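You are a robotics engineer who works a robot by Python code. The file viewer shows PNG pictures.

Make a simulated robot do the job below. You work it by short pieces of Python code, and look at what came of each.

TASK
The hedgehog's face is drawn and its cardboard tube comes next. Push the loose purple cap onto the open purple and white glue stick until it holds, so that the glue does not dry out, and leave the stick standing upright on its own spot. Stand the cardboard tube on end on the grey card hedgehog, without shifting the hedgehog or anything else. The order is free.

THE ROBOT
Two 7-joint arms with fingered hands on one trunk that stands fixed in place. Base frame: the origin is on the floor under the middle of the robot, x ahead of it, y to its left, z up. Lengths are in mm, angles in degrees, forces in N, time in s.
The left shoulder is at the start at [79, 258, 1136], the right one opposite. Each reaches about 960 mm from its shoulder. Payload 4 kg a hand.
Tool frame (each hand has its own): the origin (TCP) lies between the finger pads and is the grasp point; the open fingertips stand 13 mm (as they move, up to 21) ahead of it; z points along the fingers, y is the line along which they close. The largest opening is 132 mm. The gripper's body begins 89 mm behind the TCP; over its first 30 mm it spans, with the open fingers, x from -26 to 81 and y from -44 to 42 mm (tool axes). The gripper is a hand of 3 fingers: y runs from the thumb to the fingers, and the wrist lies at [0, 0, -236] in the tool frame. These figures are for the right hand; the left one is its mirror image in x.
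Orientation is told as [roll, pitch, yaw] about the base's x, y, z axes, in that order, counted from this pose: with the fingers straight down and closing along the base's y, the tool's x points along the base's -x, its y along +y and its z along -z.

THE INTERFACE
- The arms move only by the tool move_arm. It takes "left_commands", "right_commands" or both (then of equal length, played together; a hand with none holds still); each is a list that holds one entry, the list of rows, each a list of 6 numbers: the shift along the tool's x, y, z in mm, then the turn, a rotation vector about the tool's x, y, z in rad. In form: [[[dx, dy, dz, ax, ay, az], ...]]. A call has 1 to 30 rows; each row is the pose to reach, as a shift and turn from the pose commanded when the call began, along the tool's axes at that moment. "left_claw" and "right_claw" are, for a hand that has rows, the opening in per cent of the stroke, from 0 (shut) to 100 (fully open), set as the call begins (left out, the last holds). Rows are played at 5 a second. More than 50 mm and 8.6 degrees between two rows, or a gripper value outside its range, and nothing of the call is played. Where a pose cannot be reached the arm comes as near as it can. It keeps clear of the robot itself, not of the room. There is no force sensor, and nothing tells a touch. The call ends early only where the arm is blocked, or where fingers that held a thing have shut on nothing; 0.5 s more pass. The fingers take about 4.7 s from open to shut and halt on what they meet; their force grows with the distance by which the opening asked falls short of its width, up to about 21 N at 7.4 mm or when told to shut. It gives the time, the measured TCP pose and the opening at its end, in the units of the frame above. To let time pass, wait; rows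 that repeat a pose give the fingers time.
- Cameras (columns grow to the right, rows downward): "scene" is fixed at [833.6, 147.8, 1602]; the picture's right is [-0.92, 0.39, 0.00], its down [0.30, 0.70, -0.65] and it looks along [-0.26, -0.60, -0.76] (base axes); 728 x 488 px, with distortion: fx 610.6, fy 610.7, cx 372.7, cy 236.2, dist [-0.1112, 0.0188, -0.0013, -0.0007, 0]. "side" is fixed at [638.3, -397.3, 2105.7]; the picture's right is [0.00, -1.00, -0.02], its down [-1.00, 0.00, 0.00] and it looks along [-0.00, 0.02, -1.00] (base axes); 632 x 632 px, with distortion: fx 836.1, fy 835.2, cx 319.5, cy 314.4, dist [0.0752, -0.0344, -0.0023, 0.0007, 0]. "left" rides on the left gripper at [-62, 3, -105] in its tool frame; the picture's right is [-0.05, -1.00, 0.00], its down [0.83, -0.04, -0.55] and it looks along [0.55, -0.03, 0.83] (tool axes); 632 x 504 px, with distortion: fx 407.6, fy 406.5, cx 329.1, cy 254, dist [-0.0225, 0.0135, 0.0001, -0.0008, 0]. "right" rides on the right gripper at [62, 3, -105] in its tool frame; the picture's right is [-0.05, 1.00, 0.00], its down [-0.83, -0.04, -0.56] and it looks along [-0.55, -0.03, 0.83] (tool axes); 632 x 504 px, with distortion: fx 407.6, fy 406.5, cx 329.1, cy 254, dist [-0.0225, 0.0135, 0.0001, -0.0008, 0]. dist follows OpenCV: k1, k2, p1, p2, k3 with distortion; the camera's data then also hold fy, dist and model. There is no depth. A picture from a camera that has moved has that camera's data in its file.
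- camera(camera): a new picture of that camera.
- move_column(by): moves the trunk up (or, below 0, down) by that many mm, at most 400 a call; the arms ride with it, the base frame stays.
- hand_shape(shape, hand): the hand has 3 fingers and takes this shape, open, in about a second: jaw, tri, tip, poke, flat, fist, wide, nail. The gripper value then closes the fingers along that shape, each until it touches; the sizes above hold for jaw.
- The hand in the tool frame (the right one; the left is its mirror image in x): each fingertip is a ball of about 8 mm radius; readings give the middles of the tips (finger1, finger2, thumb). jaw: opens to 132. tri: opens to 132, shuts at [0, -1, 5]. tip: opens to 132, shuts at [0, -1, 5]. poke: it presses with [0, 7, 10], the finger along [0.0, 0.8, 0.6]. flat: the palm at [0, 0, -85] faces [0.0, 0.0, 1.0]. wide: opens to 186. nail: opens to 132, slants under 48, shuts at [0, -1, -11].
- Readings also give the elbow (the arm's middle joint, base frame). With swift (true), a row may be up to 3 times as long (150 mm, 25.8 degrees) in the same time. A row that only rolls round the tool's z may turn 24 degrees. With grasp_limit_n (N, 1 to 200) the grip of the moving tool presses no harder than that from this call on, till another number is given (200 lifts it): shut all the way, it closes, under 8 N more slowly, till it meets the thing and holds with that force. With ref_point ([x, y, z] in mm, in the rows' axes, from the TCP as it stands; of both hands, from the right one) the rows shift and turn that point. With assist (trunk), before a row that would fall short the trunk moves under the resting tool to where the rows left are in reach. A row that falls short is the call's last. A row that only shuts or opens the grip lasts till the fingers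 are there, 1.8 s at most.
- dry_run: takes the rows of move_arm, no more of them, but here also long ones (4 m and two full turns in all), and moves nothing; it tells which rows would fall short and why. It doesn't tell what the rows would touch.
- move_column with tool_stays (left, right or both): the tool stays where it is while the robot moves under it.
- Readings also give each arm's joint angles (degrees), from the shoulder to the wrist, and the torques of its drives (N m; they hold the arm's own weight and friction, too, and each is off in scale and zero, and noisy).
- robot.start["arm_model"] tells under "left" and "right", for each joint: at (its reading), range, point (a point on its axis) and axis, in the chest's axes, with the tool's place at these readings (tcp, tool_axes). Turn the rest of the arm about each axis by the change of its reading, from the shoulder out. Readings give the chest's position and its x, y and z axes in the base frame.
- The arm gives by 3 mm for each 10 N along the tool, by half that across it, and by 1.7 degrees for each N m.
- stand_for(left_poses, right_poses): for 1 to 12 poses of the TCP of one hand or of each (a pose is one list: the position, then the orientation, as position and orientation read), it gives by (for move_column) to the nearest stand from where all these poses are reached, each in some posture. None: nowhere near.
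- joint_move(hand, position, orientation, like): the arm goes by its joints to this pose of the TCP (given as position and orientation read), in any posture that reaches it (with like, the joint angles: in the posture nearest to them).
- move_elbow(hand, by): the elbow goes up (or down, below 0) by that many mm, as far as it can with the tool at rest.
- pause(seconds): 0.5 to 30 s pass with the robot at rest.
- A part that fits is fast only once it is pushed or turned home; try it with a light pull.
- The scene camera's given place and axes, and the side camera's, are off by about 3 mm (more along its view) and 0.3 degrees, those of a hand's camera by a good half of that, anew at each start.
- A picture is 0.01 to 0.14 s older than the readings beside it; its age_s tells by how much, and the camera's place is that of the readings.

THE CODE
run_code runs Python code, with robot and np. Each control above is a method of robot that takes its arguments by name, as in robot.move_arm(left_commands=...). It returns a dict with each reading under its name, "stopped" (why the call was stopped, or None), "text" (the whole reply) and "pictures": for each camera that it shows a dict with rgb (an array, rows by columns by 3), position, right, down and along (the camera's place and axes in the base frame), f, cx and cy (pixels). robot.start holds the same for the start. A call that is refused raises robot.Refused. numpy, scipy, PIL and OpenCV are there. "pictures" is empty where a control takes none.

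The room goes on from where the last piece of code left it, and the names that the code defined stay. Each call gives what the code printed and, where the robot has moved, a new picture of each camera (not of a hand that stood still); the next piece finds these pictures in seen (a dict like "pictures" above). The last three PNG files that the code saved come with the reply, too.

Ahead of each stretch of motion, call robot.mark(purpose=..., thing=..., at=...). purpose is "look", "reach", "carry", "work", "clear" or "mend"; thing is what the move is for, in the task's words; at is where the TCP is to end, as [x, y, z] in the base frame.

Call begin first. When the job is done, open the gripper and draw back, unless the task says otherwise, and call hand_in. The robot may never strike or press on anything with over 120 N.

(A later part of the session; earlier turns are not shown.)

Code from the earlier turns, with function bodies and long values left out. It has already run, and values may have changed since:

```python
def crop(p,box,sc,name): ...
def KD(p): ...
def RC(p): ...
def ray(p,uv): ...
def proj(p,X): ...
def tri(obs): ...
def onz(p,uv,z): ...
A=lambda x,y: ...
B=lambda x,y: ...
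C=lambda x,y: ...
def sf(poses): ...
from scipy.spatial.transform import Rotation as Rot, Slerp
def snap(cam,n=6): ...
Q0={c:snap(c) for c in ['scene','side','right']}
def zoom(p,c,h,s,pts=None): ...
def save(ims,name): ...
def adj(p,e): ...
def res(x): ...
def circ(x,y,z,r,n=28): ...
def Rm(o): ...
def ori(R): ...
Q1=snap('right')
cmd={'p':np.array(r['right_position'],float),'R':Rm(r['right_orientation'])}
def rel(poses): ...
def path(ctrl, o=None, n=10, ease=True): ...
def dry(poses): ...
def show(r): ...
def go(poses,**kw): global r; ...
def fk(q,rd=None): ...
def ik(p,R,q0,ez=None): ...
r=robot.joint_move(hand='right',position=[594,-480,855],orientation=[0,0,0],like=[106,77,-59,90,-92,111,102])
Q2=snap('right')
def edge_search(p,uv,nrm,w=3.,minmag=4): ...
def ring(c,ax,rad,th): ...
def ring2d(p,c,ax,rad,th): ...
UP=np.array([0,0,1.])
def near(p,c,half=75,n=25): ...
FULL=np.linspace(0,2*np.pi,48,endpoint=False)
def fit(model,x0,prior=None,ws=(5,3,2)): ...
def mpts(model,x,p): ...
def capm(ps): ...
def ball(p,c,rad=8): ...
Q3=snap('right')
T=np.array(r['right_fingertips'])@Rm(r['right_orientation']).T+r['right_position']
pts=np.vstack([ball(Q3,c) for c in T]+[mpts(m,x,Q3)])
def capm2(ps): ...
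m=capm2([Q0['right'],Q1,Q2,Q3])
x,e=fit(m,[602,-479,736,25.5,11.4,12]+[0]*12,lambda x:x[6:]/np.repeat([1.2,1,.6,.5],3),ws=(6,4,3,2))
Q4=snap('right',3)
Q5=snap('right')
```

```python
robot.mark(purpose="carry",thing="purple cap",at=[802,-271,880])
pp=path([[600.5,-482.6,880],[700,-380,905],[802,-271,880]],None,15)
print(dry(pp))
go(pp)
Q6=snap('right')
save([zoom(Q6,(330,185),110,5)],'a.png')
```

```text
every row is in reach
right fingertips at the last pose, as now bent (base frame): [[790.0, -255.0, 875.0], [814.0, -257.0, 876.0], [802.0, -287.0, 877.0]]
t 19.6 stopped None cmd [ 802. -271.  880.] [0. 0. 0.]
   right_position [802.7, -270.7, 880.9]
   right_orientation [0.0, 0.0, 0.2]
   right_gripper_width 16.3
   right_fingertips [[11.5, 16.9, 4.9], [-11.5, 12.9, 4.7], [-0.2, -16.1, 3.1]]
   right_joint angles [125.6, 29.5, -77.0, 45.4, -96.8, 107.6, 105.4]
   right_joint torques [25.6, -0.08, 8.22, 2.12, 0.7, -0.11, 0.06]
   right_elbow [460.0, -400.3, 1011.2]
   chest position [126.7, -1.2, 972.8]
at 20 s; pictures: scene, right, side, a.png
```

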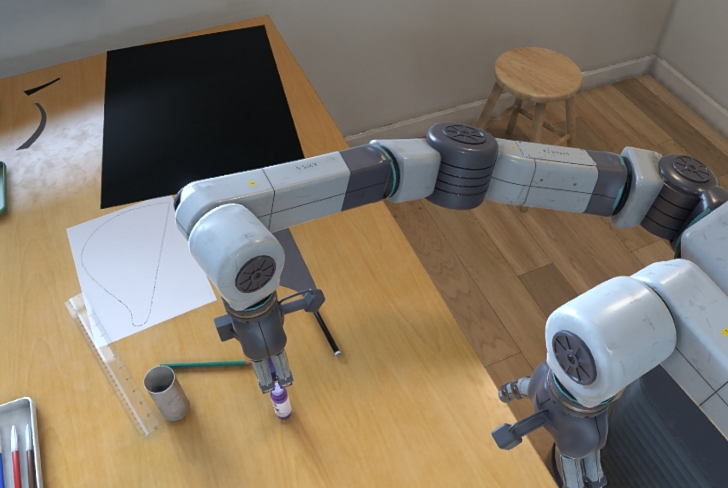

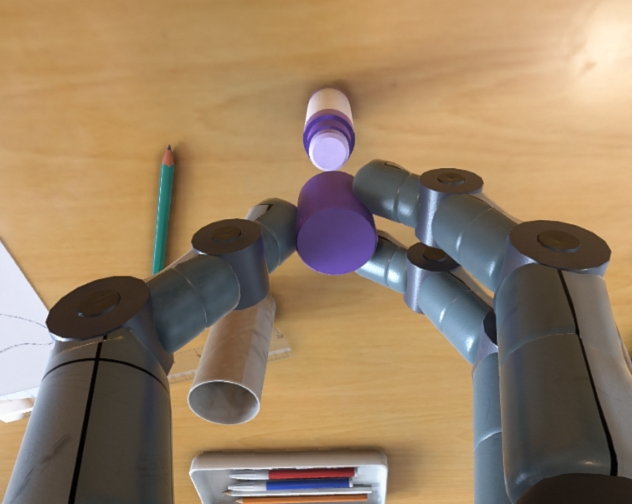

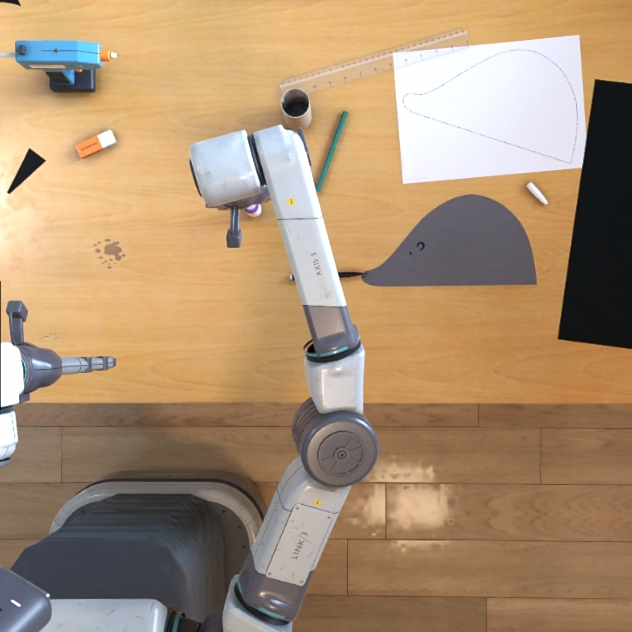

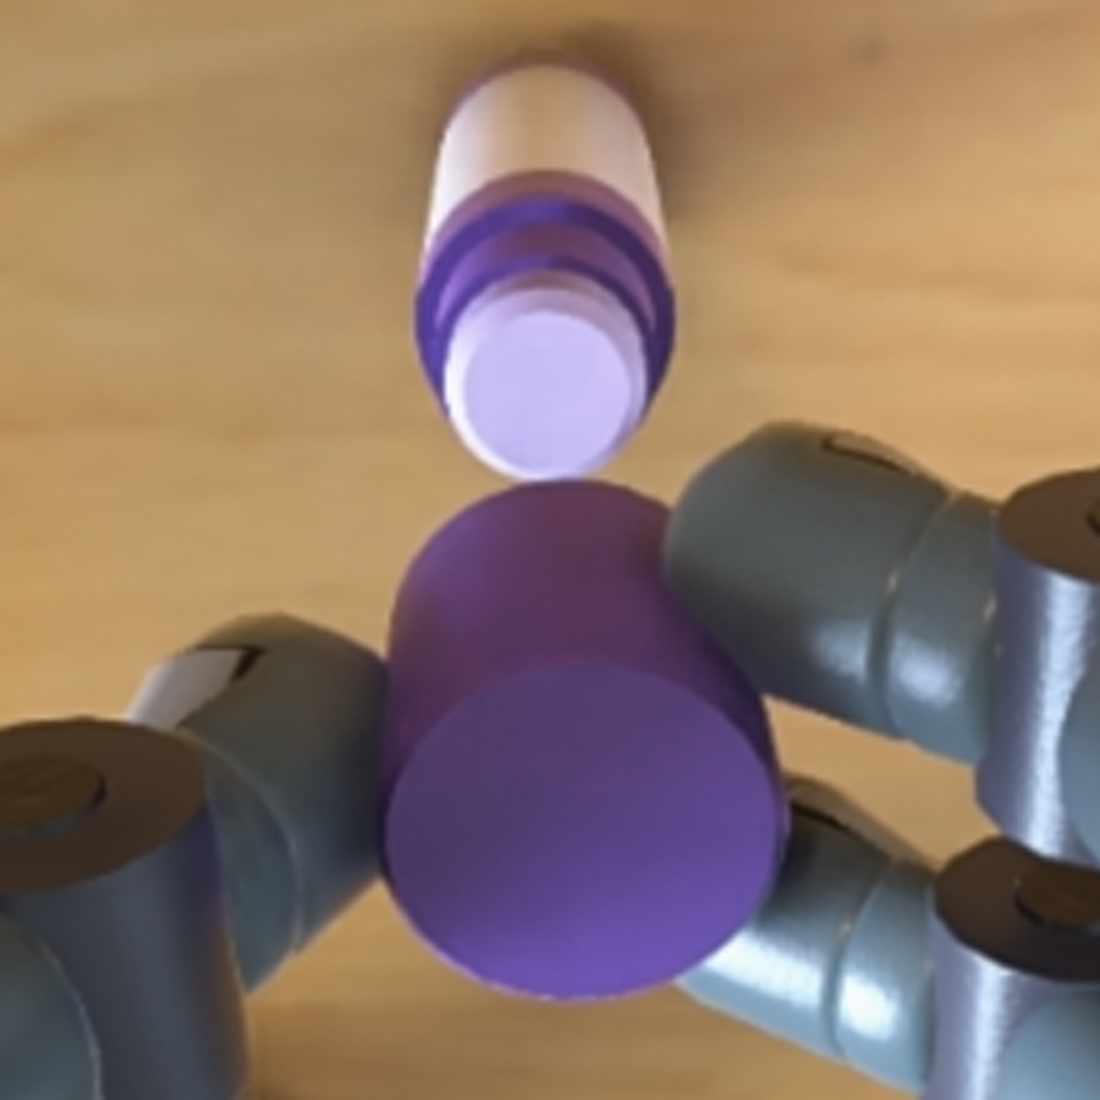

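```python
def virt(p):
    # same picture, camera placed by its mount, TCP at the origin
    q=dict(p);al=np.array([.5547,-.0277,-.8315]);ri=np.array([.0501,.9988,0.]);dn=np.cross(al,ri)
    q['position']=np.array([-62,3,105.]);q['right'],q['down'],q['along']=ri,dn,al;return q
V3,V4,V5,V6=virt(Q3),virt(Q4),virt(Q5),virt(Q6)
def capt(p,held):
    def m(x):
        ax=np.array([x[5],x[6],1.]);ax/=np.linalg.norm(ax);c=x[:3]
        th=np.radians(np.linspace(130 if held else 105,255,40))
        return [(p,c+ax*x[3],ax,x[4],FULL),(p,c,ax,x[7],th)]
    return m
for V,z in [(V3,-42),(V4,-19.5)]:
    m=capt(V,False);x4,e=fit(m,[.4,1.8,z,25,11.24,0,0,11.86],lambda x:[(x[2]-z)*50,x[5]*1e4,x[6]*1e4]);print(x4.round(3),e)
for V in [V5,V6]:
    m=capt(V,True);xc,e=fit(m,x4,lambda x:(x-x4)[[3,4,7]]*200);print(xc.round(3),np.degrees(xc[5:7]),e)
    xc,e=fit(m,x4,lambda x:(x-x4)[[2,3,4,7]]*200);print(xc.round(3),np.degrees(xc[5:7]),e)
cp=mpts(m,xc,V6)
# stick: x,y,z | h_lab0,h_lab1,h_sh,h_neck,h_top | R,rn,rg,rtop | offsets of other views
def stick_rings(p,c,g,kind):
    l0,l1,hs,hn,ht,R,rn,rg,r2=g
    if kind=='close':
        return [(p,c+UP*l0,UP,R,near(p,c,65)),(p,c+UP*l1,UP,R,near(p,c,70)),(p,c+UP*hs,UP,R,near(p,c,110,40)),(p,c+UP*hs,UP,rn,near(p,c,70)),(p,c+UP*hn,UP,rn,near(p,c,60)),(p,c+UP*hn,UP,rg,near(p,c,70)),(p,c+UP*ht,UP,r2,near(p,c,100,30))]
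    if kind=='far':
        return [(p,c,UP,R,near(p,c,65,12)),(p,c+UP*l0,UP,R,near(p,c,65,12)),(p,c+UP*l1,UP,R,near(p,c,65,12))]
def sm(x):
    return stick_rings(V6,x[:3],x[3:12],'close')+stick_rings(Q0['right'],np.r_[x[12:14],737.3],x[3:12],'far')
x0=np.array([0,1.5,-143.3,7,53,61,71,80,11.86,9.7,8.5,7.2,802.5,-267.5])
save([zoom(V6,(329,128),50,9,mpts(sm,x0,V6)),zoom(Q0['right'],(526,380),30,15,mpts(sm,x0,Q0['right']))],'a.png')
save([zoom(V6,(336,222),60,8,cp)],'b.png')
```

```text
[ -0.201   1.306 -42.     26.043  11.108   0.      0.     11.547] 0.45080011765707534
[ -0.168   1.808 -19.5    26.345  11.119   0.     -0.     11.564] 0.33406965907155184
[ 3.1500e-01  7.5600e-01 -1.9374e+01  2.6345e+01  1.1119e+01 -2.3000e-02
  3.8000e-02  1.1564e+01] [-1.30507966  2.16874141] 0.3689972090059481
[ 3.6600e-01  7.5500e-01 -1.9500e+01  2.6345e+01  1.1119e+01 -2.2000e-02
  3.8000e-02  1.1564e+01] [-1.26884855  2.16088199] 0.368976641991188
[-7.0000e-02  9.9300e-01 -1.9049e+01  2.6345e+01  1.1119e+01 -1.6000e-02
  3.3000e-02  1.1564e+01] [-0.91817649  1.87831358] 0.4023806966464607
[ 1.1000e-01  9.5900e-01 -1.9500e+01  2.6345e+01  1.1119e+01 -1.4000e-02
  3.3000e-02  1.1564e+01] [-0.78741306  1.91211233] 0.37476072167222013
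at 20 s; pictures: a.png, b.png
```

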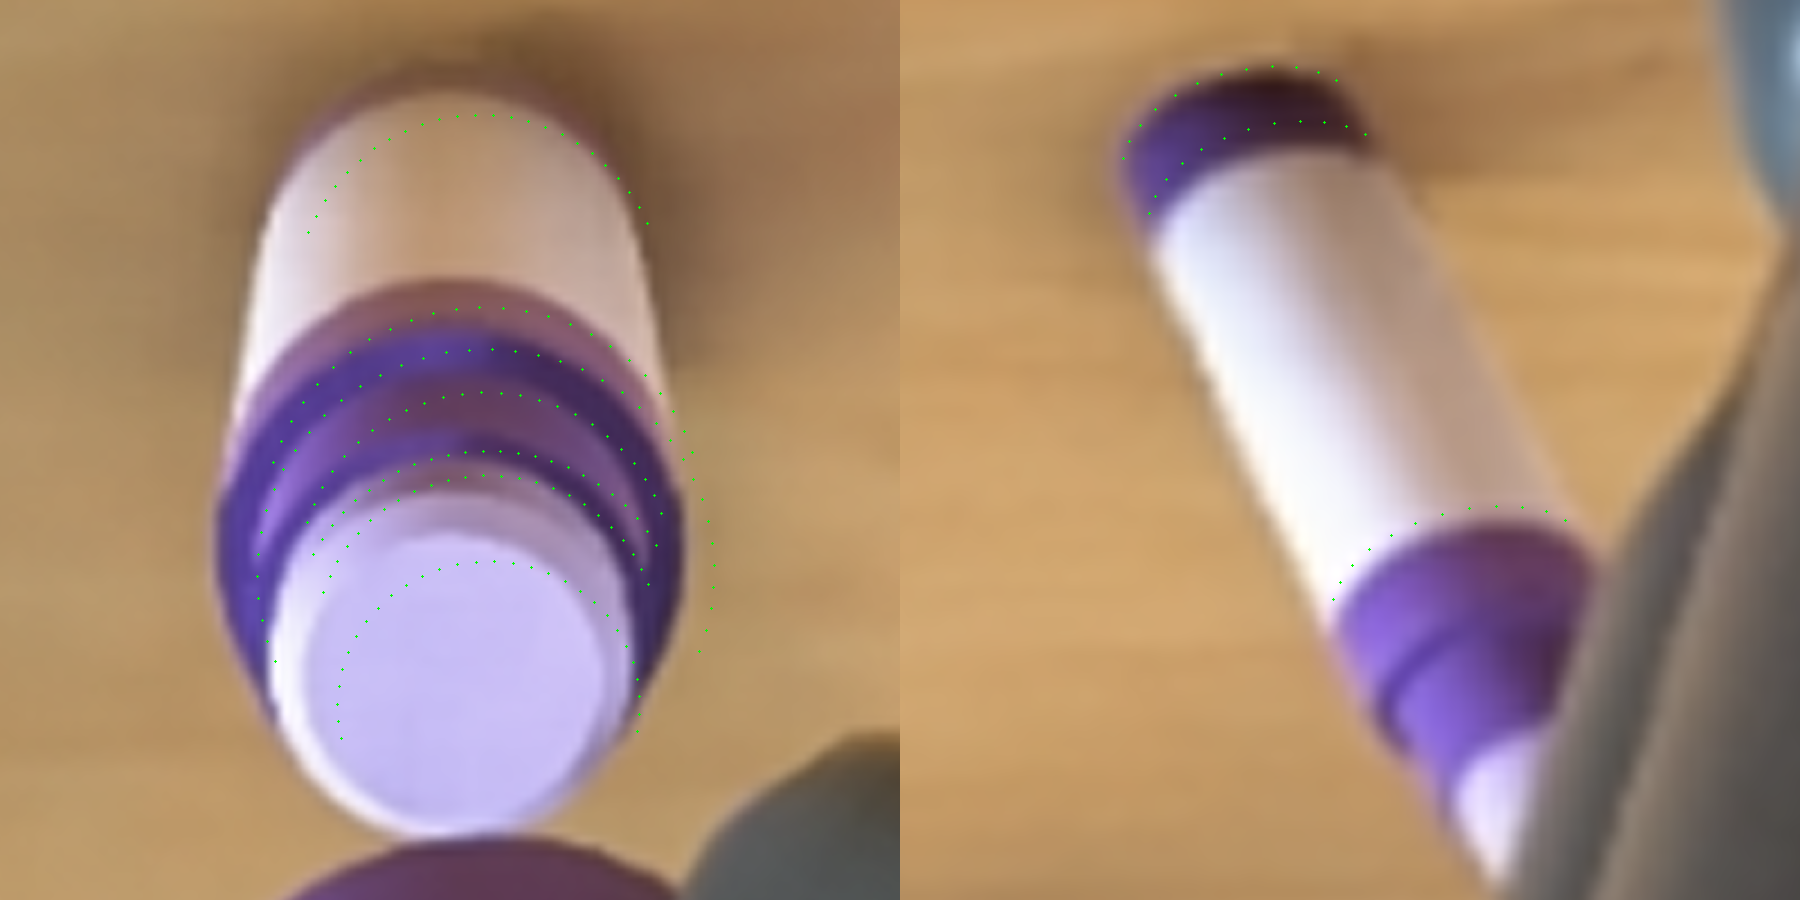

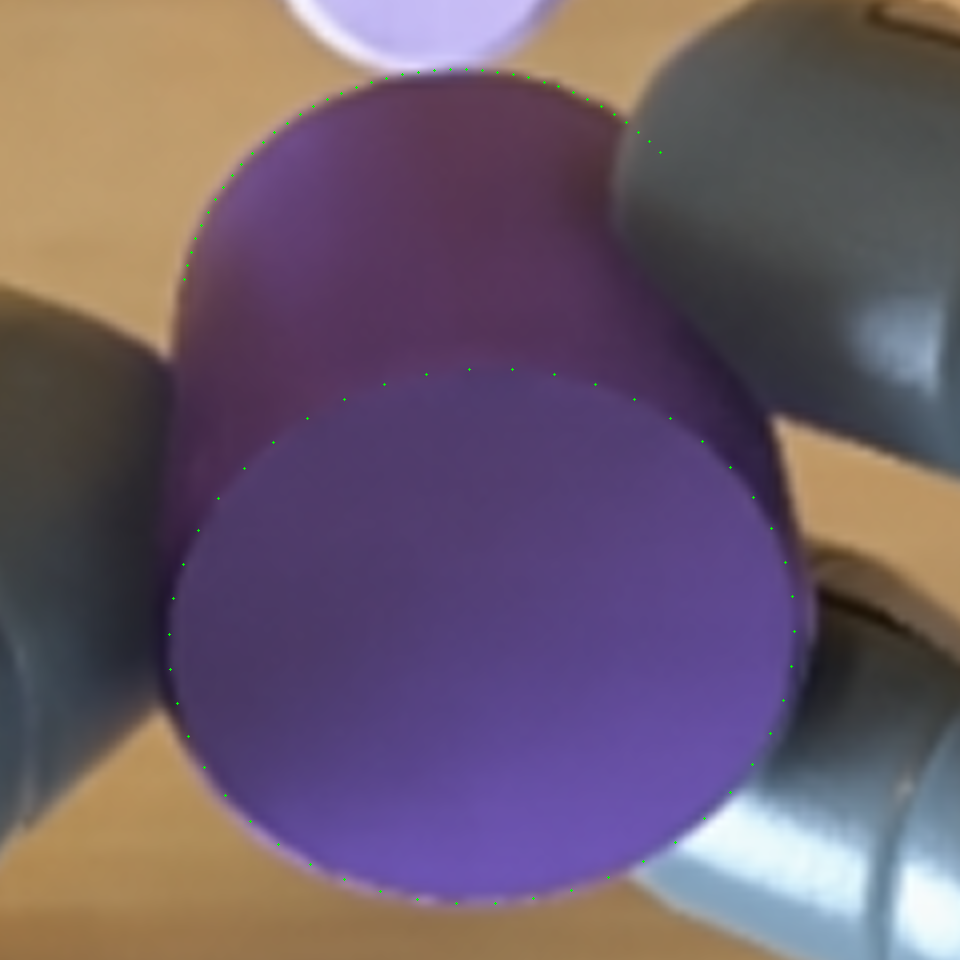

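```python
def capt(p,held=True):
    def m(x):
        ax=np.array([x[5],x[6],1.]);ax/=np.linalg.norm(ax);c=x[:3]
        return [(p,c+ax*x[3],ax,x[4],np.radians(np.r_[np.linspace(-60,30,20),np.linspace(115,245,25)])),(p,c,ax,x[7],np.radians(np.linspace(146,258,40)))]
    return m
for V in [V4,V5,V6]:
    m=capt(V);xc,e=fit(m,x4,lambda x:(x-x4)[[2,3,4,7]]*200,ws=(4,3,2));print(xc[:3].round(2),np.degrees(xc[5:7]).round(2),e)
x0=np.array([-1.6,0,-143.3,10,54,62.5,72,80,11.86,9.7,8.5,7.2,802.5,-267.5])
xs,e=fit(sm,x0,lambda x:[(x[2]+143.3)*2,(x[5]-x[4]-8.7)*1,(x[6]-x[5]-10)*.5],ws=(2,1.6,1.5));print(xs.round(2),e)
c=np.r_[xs[12:14],737.3]
ex=np.vstack([ring2d(*k)[0] for k in stick_rings(Q0['right'],c,xs[3:12],'close')])
save([zoom(V6,(329,128),50,9,mpts(sm,xs,V6)),zoom(Q0['right'],(526,380),30,15,ex)],'a.png')
S6=snap('scene');save([zoom(S6,(277,388),40,11)],'b.png')
print(Q6['position'],Q6['along'],Q5['position'],Q4['position'])
```

```text
[ -0.18   1.79 -19.5 ] [0.   0.09] 0.219192160412163
[  0.37   0.74 -19.5 ] [-1.3   2.19] 0.24996003592079422
[  0.13   0.91 -19.5 ] [-0.92  2.02] 0.24567636127680734
[-2.0300e+00 -1.7000e-01 -1.4327e+02  9.9800e+00  5.4660e+01  6.4550e+01
  7.4790e+01  8.1590e+01  1.1890e+01  9.8500e+00  8.5900e+00  7.0200e+00
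  8.0294e+02 -2.6763e+02] 0.20154910518840466
[ 740.6 -266.7  986. ] [ 0.5551 -0.0268 -0.8314] [ 540.1 -479.   862. ] [ 540.1 -478.9  861.8]
at 20 s; pictures: a.png, b.png
```

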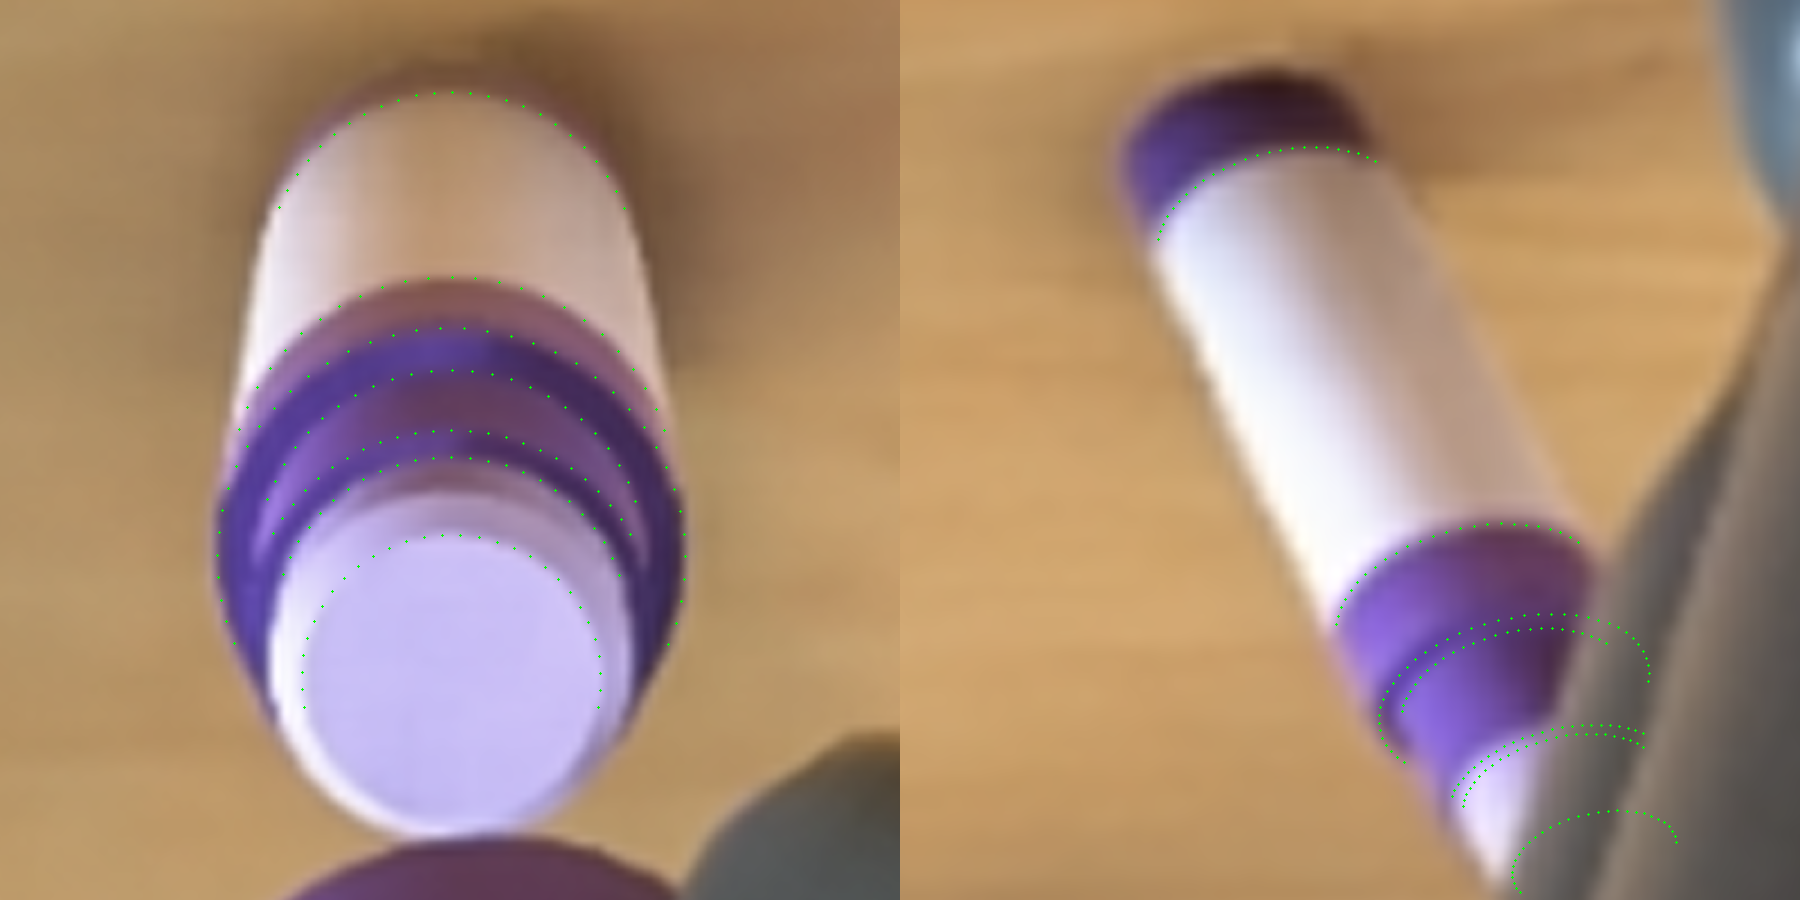

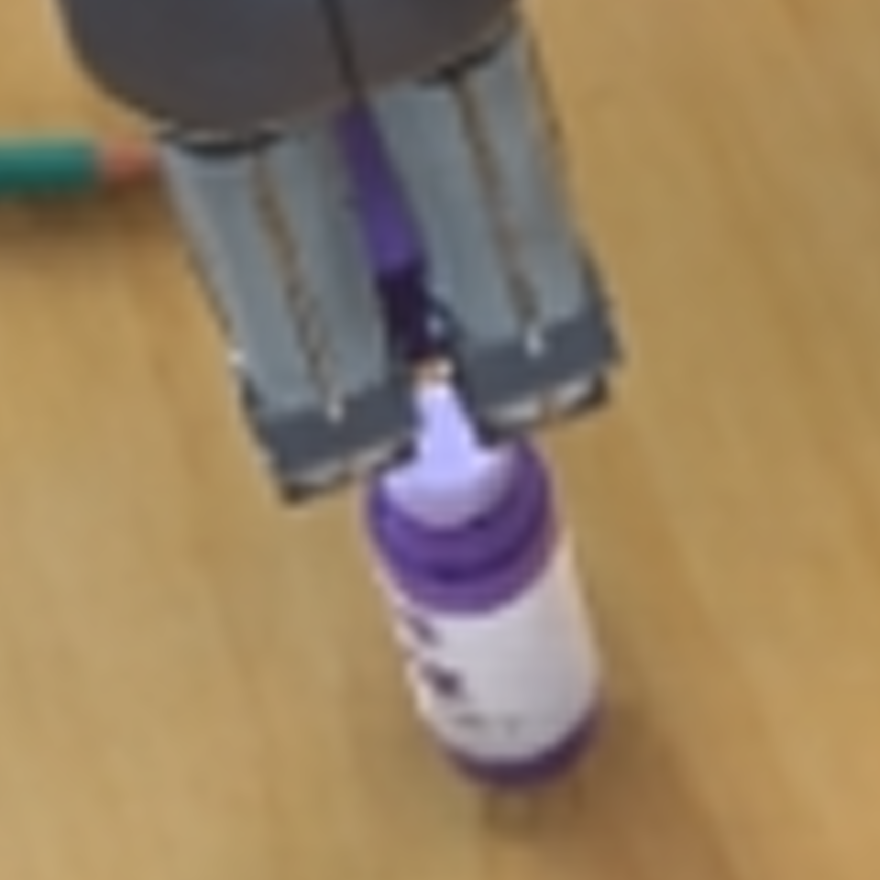

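```python
robot.mark(purpose="carry",thing="purple cap",at=[800.2,-272.8,841])
go(path([[800.2,-272.8,860],[800.2,-272.8,841]],[2.0,0.9,0],6))
Q7=snap('right')
def virt2(p):
    # camera axes as read, TCP at the origin
    q=dict(p);Rv=RC(p).T@RC(virt(p));q['position']=Rv@np.array([-62,3,105.]);q['Rv']=Rv;return q
G=xs[3:12].copy()
def measure(Q,zrel,nr,xy=(0,1.5),pic='a.png'):
    V=virt(Q);m=capt(V);xc,e=fit(m,x4,lambda x:(x-x4)[[2,3,4,7]]*200,ws=(4,3,2));print('cap in hand',xc[:3].round(2),np.degrees(xc[5:7]).round(2),e)
    W=virt2(Q);print('hand rot',Rot.from_matrix(W['Rv']).as_euler('xyz',degrees=True).round(2),'cap bottom',(W['Rv']@xc[:3]).round(2),'cam-tcp',(Q['position']-W['position']).round(1))
    s2=lambda x:stick_rings(W,x[:3],G,'close')[:nr]
    x,e=fit(s2,[xy[0],xy[1],zrel],None,ws=(3,2,1.5));print('stick',x.round(2),e)
    save([zoom(Q,(332,190),100,5,np.vstack([mpts(m,xc,V),mpts(s2,x,W)]))],pic)
    return x,xc
x7,xc7=measure(Q7,-104.3,4)
```

```text
t 21.1 stopped None cmd [ 800.2 -272.8  841. ] [2.  0.9 0. ]
   right_position [801.1, -273.4, 841.0]
   right_orientation [2.0, 0.8, 0.0]
   right_gripper_width 16.3
   right_fingertips [[11.5, 16.9, 4.9], [-11.5, 12.9, 4.7], [-0.2, -16.1, 3.1]]
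   right_joint angles [121.6, 31.6, -76.5, 47.8, -95.8, 104.8, 106.2]
   right_joint torques [25.8, -0.08, 8.27, 1.71, 0.65, -0.08, 0.0]
   right_elbow [459.5, -410.8, 992.3]
   chest position [126.8, -1.5, 972.7]
cap in hand [ 1.00e-02  8.70e-01 -1.95e+01] [-0.66  2.1 ] 0.5831749096039667
hand rot [ 1.9   0.77 -0.02] cap bottom [ -0.25   1.52 -19.46] cam-tcp [ 802.6 -272.7  841.3]
stick [  -1.1     2.15 -103.5 ] 0.22191304447855148
at 21 s; pictures: scene, right, side, a.png
```

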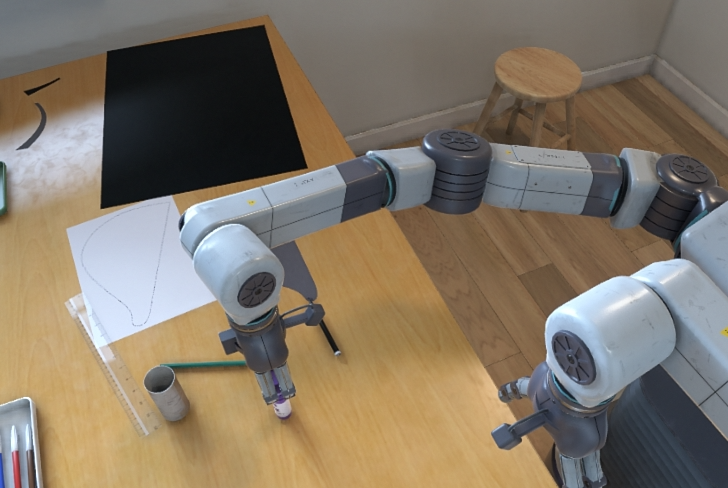

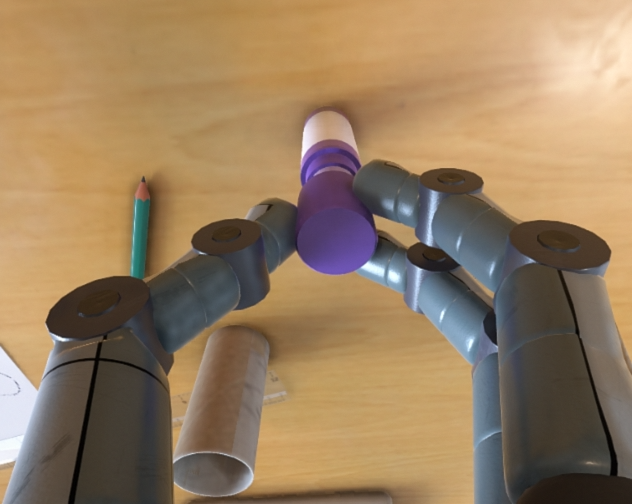

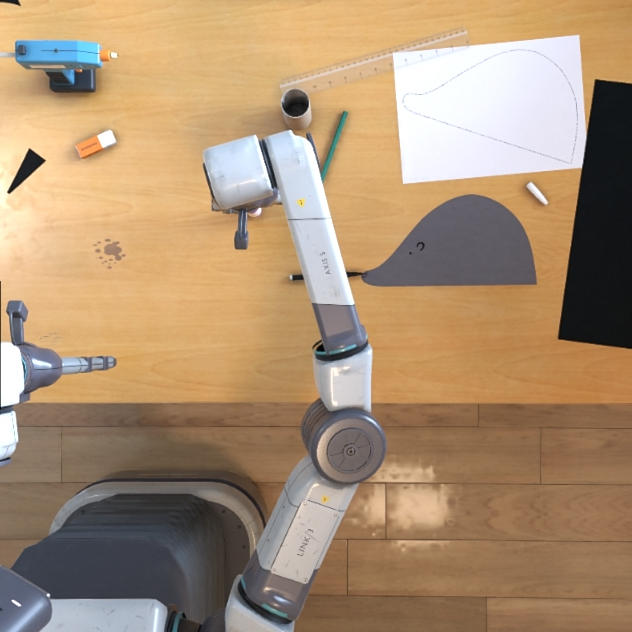

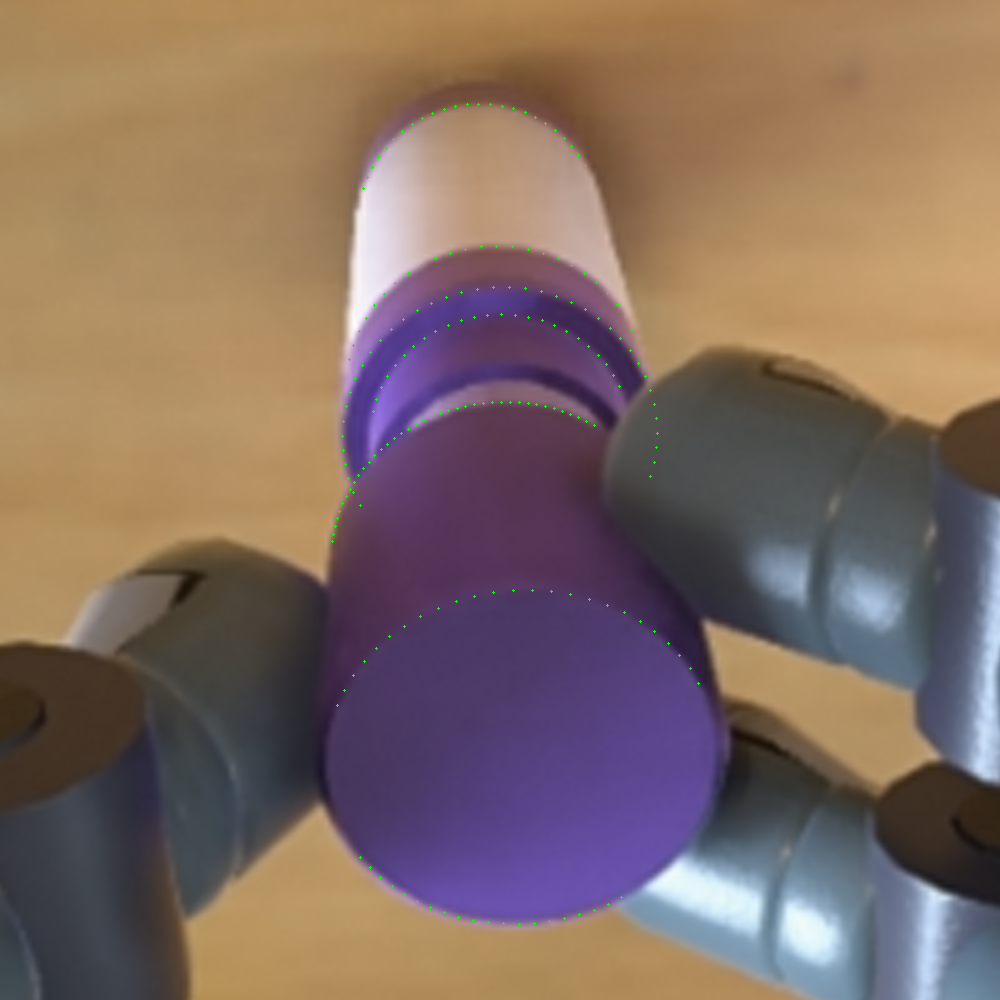

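```python
robot.mark(purpose="carry",thing="purple cap",at=[799.4,-272.2,834])
go([(np.array([799.4,-272.2,839.]),cmd['R']),(np.array([799.4,-272.2,836.5]),cmd['R']),(np.array([799.4,-272.2,834.]),cmd['R'])])
Q8=snap('right')
x8,xc8=measure(Q8,-96.5,4)
```

```text
t 22.0 stopped None cmd [ 799.4 -272.2  834. ] [2.  0.9 0. ]
   right_position [800.2, -272.6, 833.7]
   right_orientation [2.0, 0.8, 0.0]
   right_gripper_width 16.3
   right_fingertips [[11.5, 16.9, 4.9], [-11.5, 12.9, 4.7], [-0.2, -16.1, 3.1]]
   right_joint angles [120.9, 32.2, -76.5, 48.9, -95.7, 104.2, 106.7]
   right_joint torques [25.99, 0.66, 8.8, 2.48, 0.78, 0.0, 0.1]
   right_elbow [457.4, -413.7, 987.3]
   chest position [126.7, -1.4, 972.8]
cap in hand [ -0.09   0.86 -19.5 ] [-0.41  2.13] 0.5163663867865567
hand rot [ 1.9   0.85 -0.08] cap bottom [ -0.38   1.51 -19.46] cam-tcp [ 801.9 -272.4  833.6]
stick [-7.000e-02  2.050e+00 -9.514e+01] 0.261315646348947
at 22 s; pictures: scene, right, side, a.png
```

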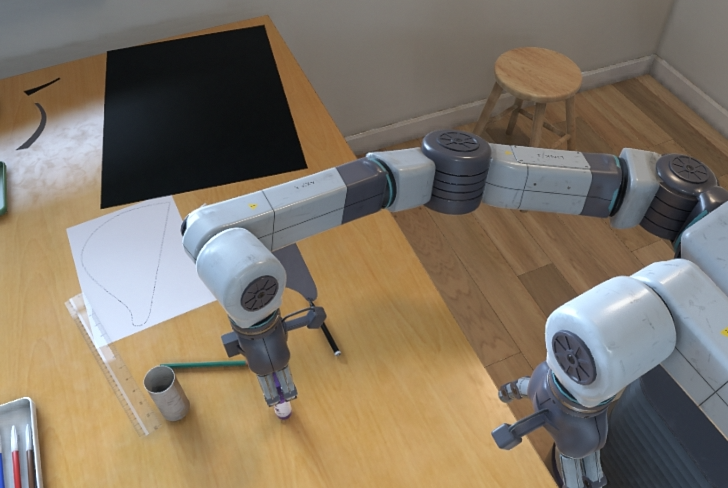

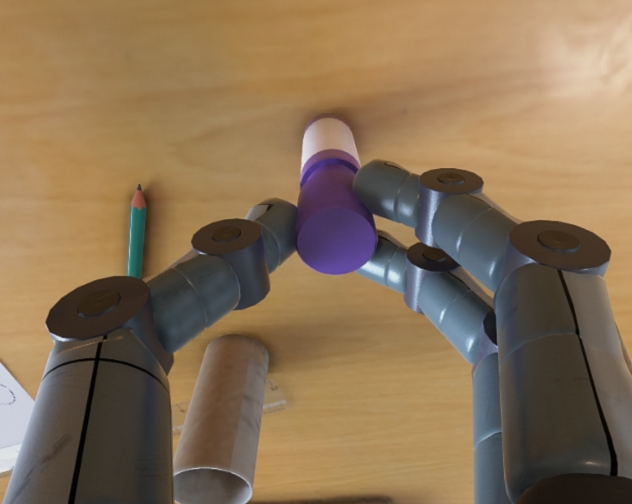

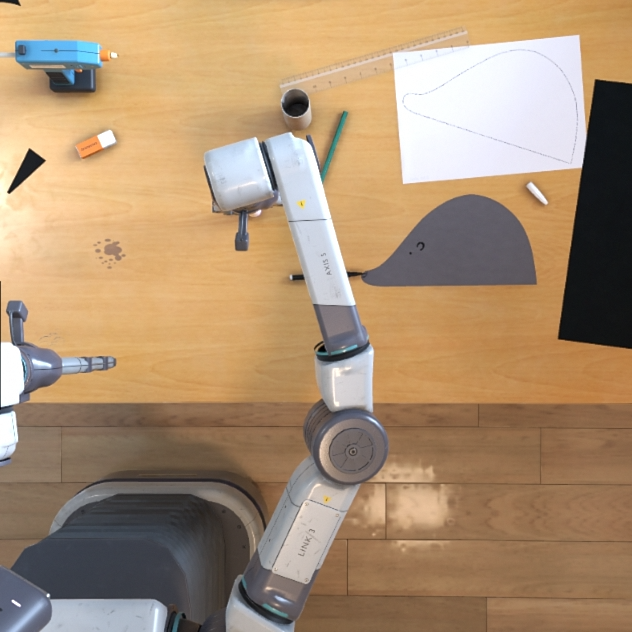

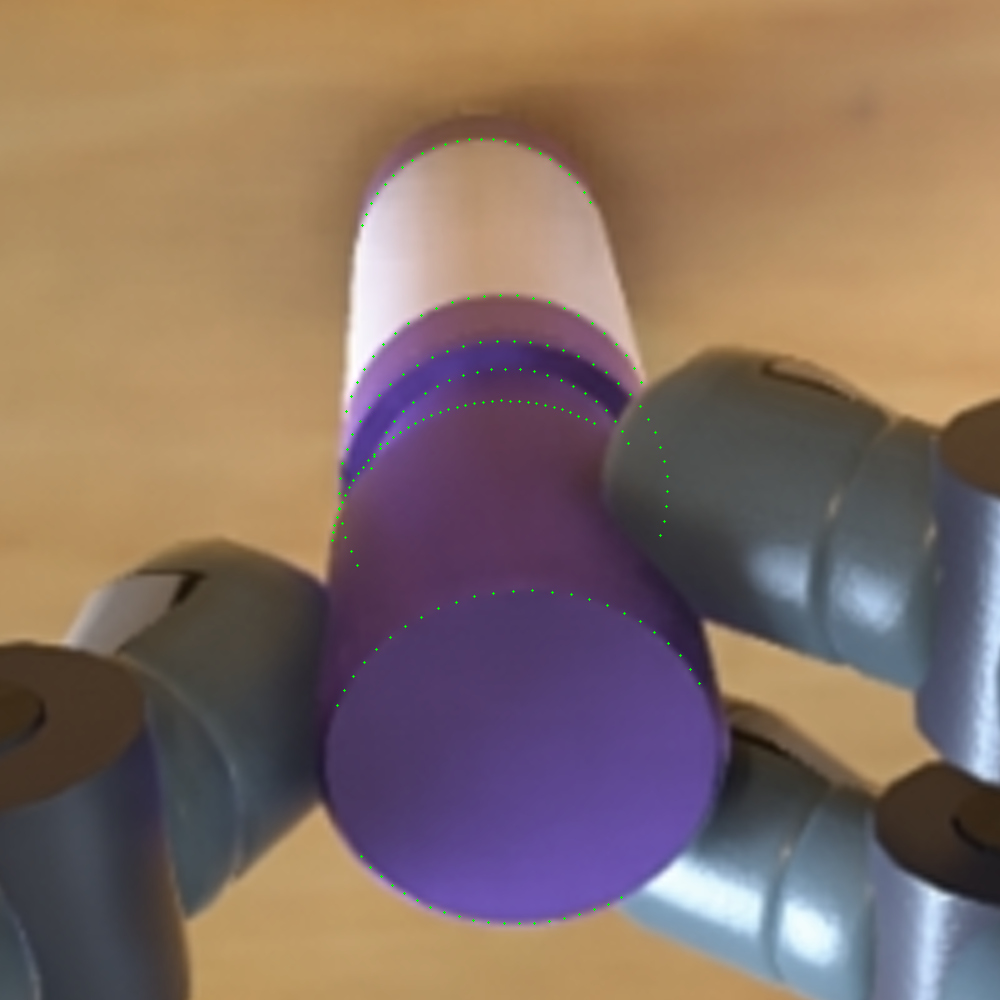

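```python
robot.mark(purpose="work",thing="purple cap",at=[799.4,-271.8,820])
go([(np.array([799.4,-271.8,z]),cmd['R']) for z in np.linspace(832,820,7)])
Q9=snap('right')
x9,xc9=measure(Q9,-85,2)
save([zoom(Q9,(332,195),80,6)],'b.png')
```

```text
t 23.6 stopped None cmd [ 799.4 -271.8  820. ] [2.  0.9 0. ]
   right_position [798.4, -271.4, 827.5]
   right_orientation [2.1, 0.5, 0.1]
   right_gripper_width 17.3
   right_fingertips [[11.5, 16.9, 4.9], [-11.5, 12.9, 4.7], [0.0, -14.9, 2.0]]
   right_joint angles [120.1, 32.4, -76.5, 49.6, -95.8, 103.3, 107.0]
   right_joint torques [15.15, -0.5, 4.05, 2.28, 0.02, 0.19, 0.1]
   right_elbow [458.4, -415.5, 979.9]
   chest position [124.2, -1.6, 972.9]
cap in hand [  0.75   0.38 -19.5 ] [-2.03  5.62] 0.795921418713448
hand rot [ 1.98  0.52 -0.01] cap bottom [  0.57   1.05 -19.48] cam-tcp [ 798.6 -269.5  827.1]
stick [  1.36   0.44 -91.45] 0.2798221459668236
at 24 s; pictures: scene, right, side, a.png, b.png
```

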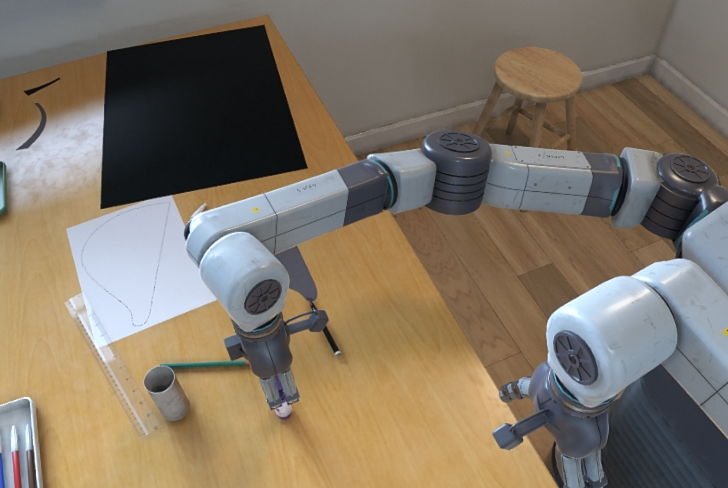

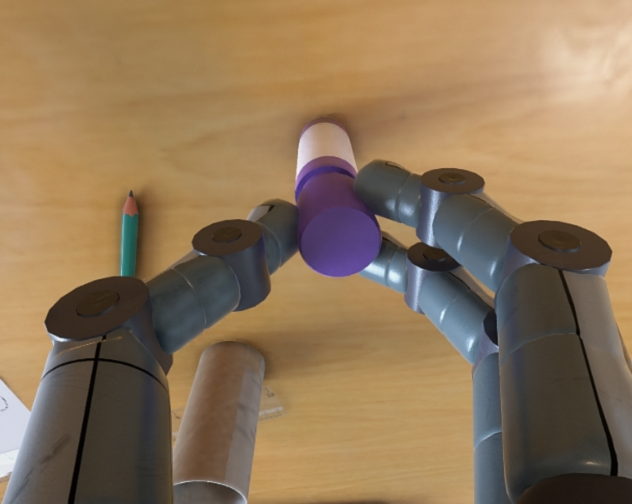

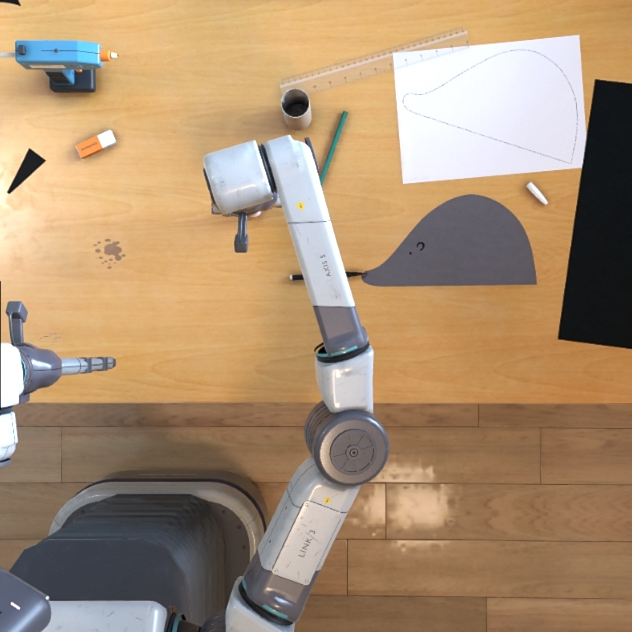

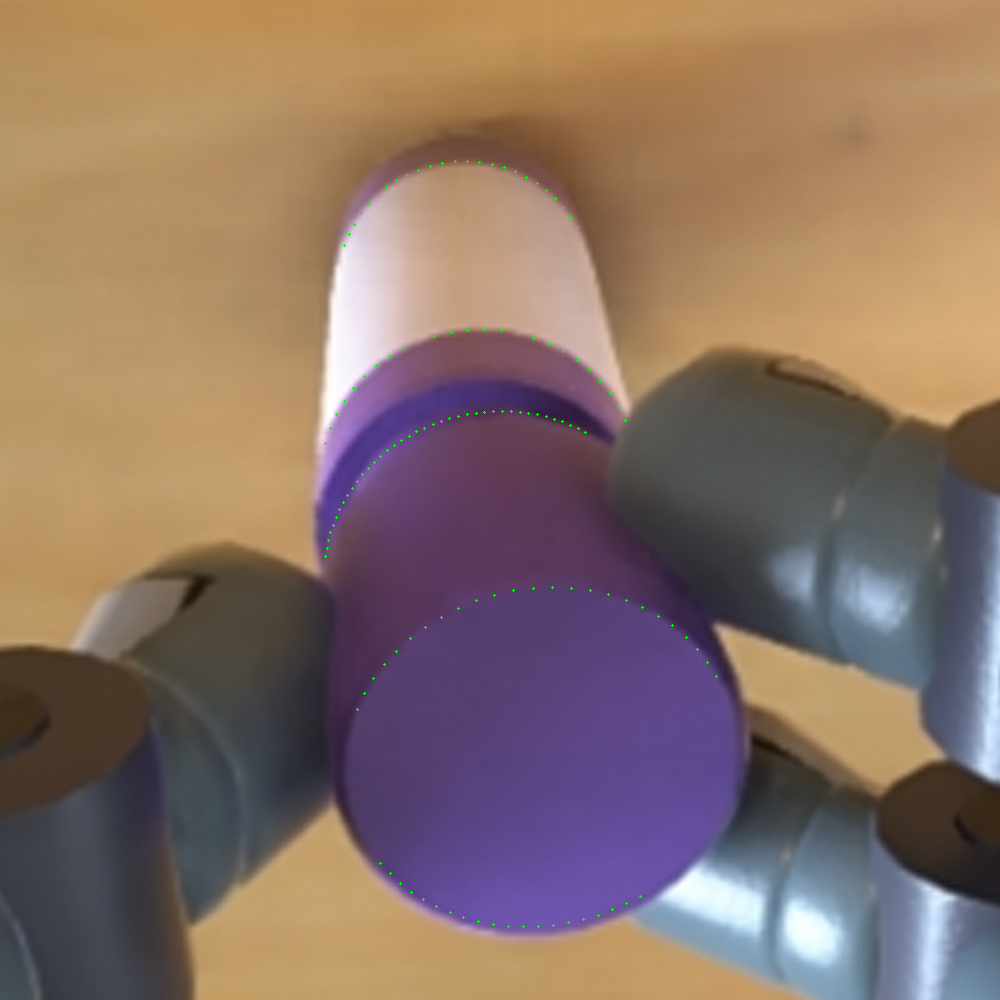

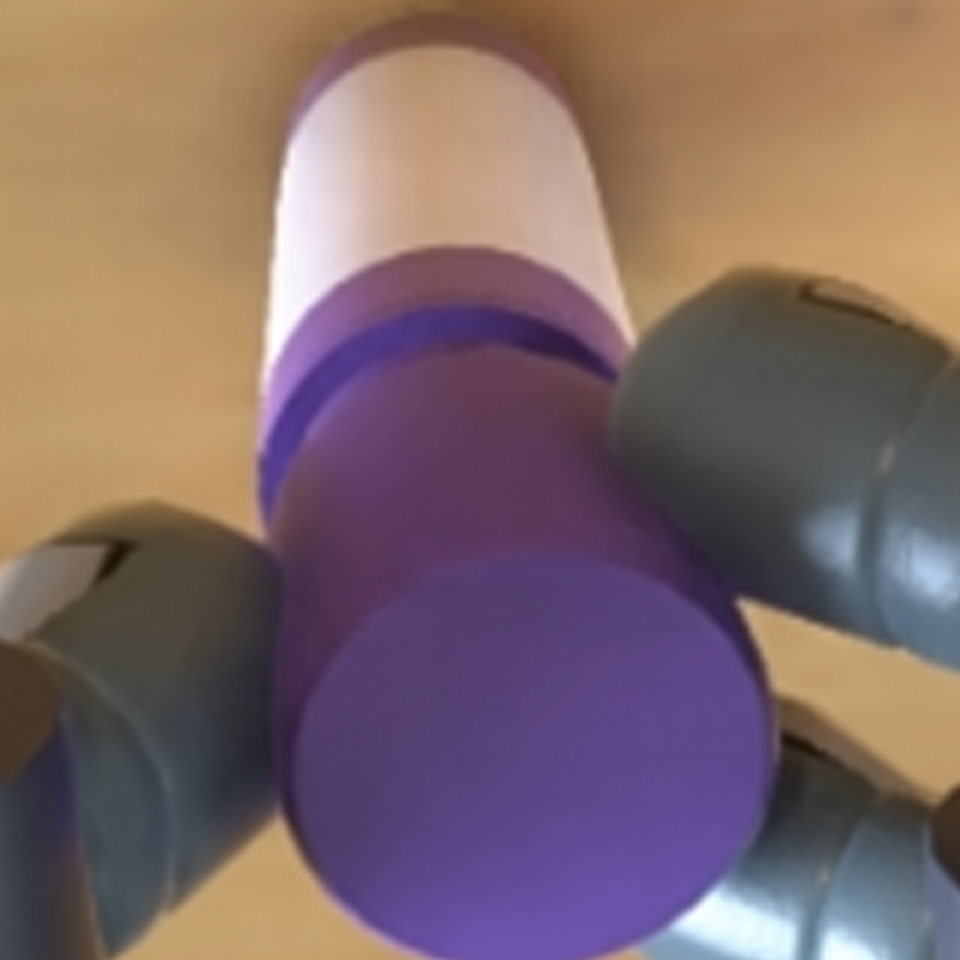

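```python
def capfree(p):
    def m(x):
        ax=np.array([x[3],x[4],1.]);ax/=np.linalg.norm(ax);c=x[:3]
        return [(p,c+ax*x4[3],ax,x4[4],np.radians(np.r_[np.linspace(-75,35,30),np.linspace(105,275,40)])),(p,c,ax,x4[7],np.radians(np.linspace(146,258,40)))]
    return m
def stickfree(p,nr=3):
    def m(x):
        ax=np.array([x[3],x[4],1.]);ax/=np.linalg.norm(ax);c=x[:3];R=G[5]
        return [(p,c+ax*G[0],ax,R,near(p,c,70)),(p,c+ax*G[1],ax,R,np.radians(np.linspace(125,255,30))),(p,c+ax*G[2],ax,R,np.radians(np.linspace(140,255,30)))][:nr]
    return m
def meas2(Q,c0,s0,nr=3,pic='a.png'):
    W=virt2(Q);m=capfree(W);xc,e=fit(m,c0,None,ws=(4,3,2,1.5));print('cap',xc[:3].round(2),np.degrees(xc[3:]).round(1),round(e,2))
    m2=stickfree(W,nr);xk,e=fit(m2,s0,lambda x:[(x[2]-s0[2])*2],ws=(3,2,1.5));print('stick',xk[:3].round(2),np.degrees(xk[3:]).round(1),round(e,2),'gap',round(xc[2]-xk[2]-G[2],1))
    save([zoom(Q,(332,195),90,6,np.vstack([mpts(m,xc,W),mpts(m2,xk,W)]))],pic);return xc,xk
meas2(Q7,[-.2,1.5,-19.5,0,0],[-1.1,2.1,-103.5,0,0]);
meas2(Q8,[-.2,1.5,-19.5,0,0],[0,2,-96,0,0]);
meas2(Q9,[.5,1.2,-18.5,-.01,.06],[1.3,.4,-90,0,0]);
S9=snap('scene');save([zoom(Q0['scene'],(280,400),30,10),zoom(S9,(280,400),30,10)],'b.png')
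```

```text
cap [ -0.18   1.5  -19.5 ] [0.1 0.2] 0.32
stick [  -1.14    2.16 -103.48] [0. 0.] 0.18 gap 19.4
cap [ -0.38   1.5  -19.37] [0.3 0.2] 0.34
stick [ 8.000e-02  2.110e+00 -9.595e+01] [ 0.1 -0. ] 0.19 gap 12.0
cap [ -0.38   0.65 -17.21] [-1.9  4.5] 0.44
stick [  1.04   0.32 -89.95] [-0.2  0.1] 0.21 gap 8.2
at 24 s; pictures: a.png, b.png
```

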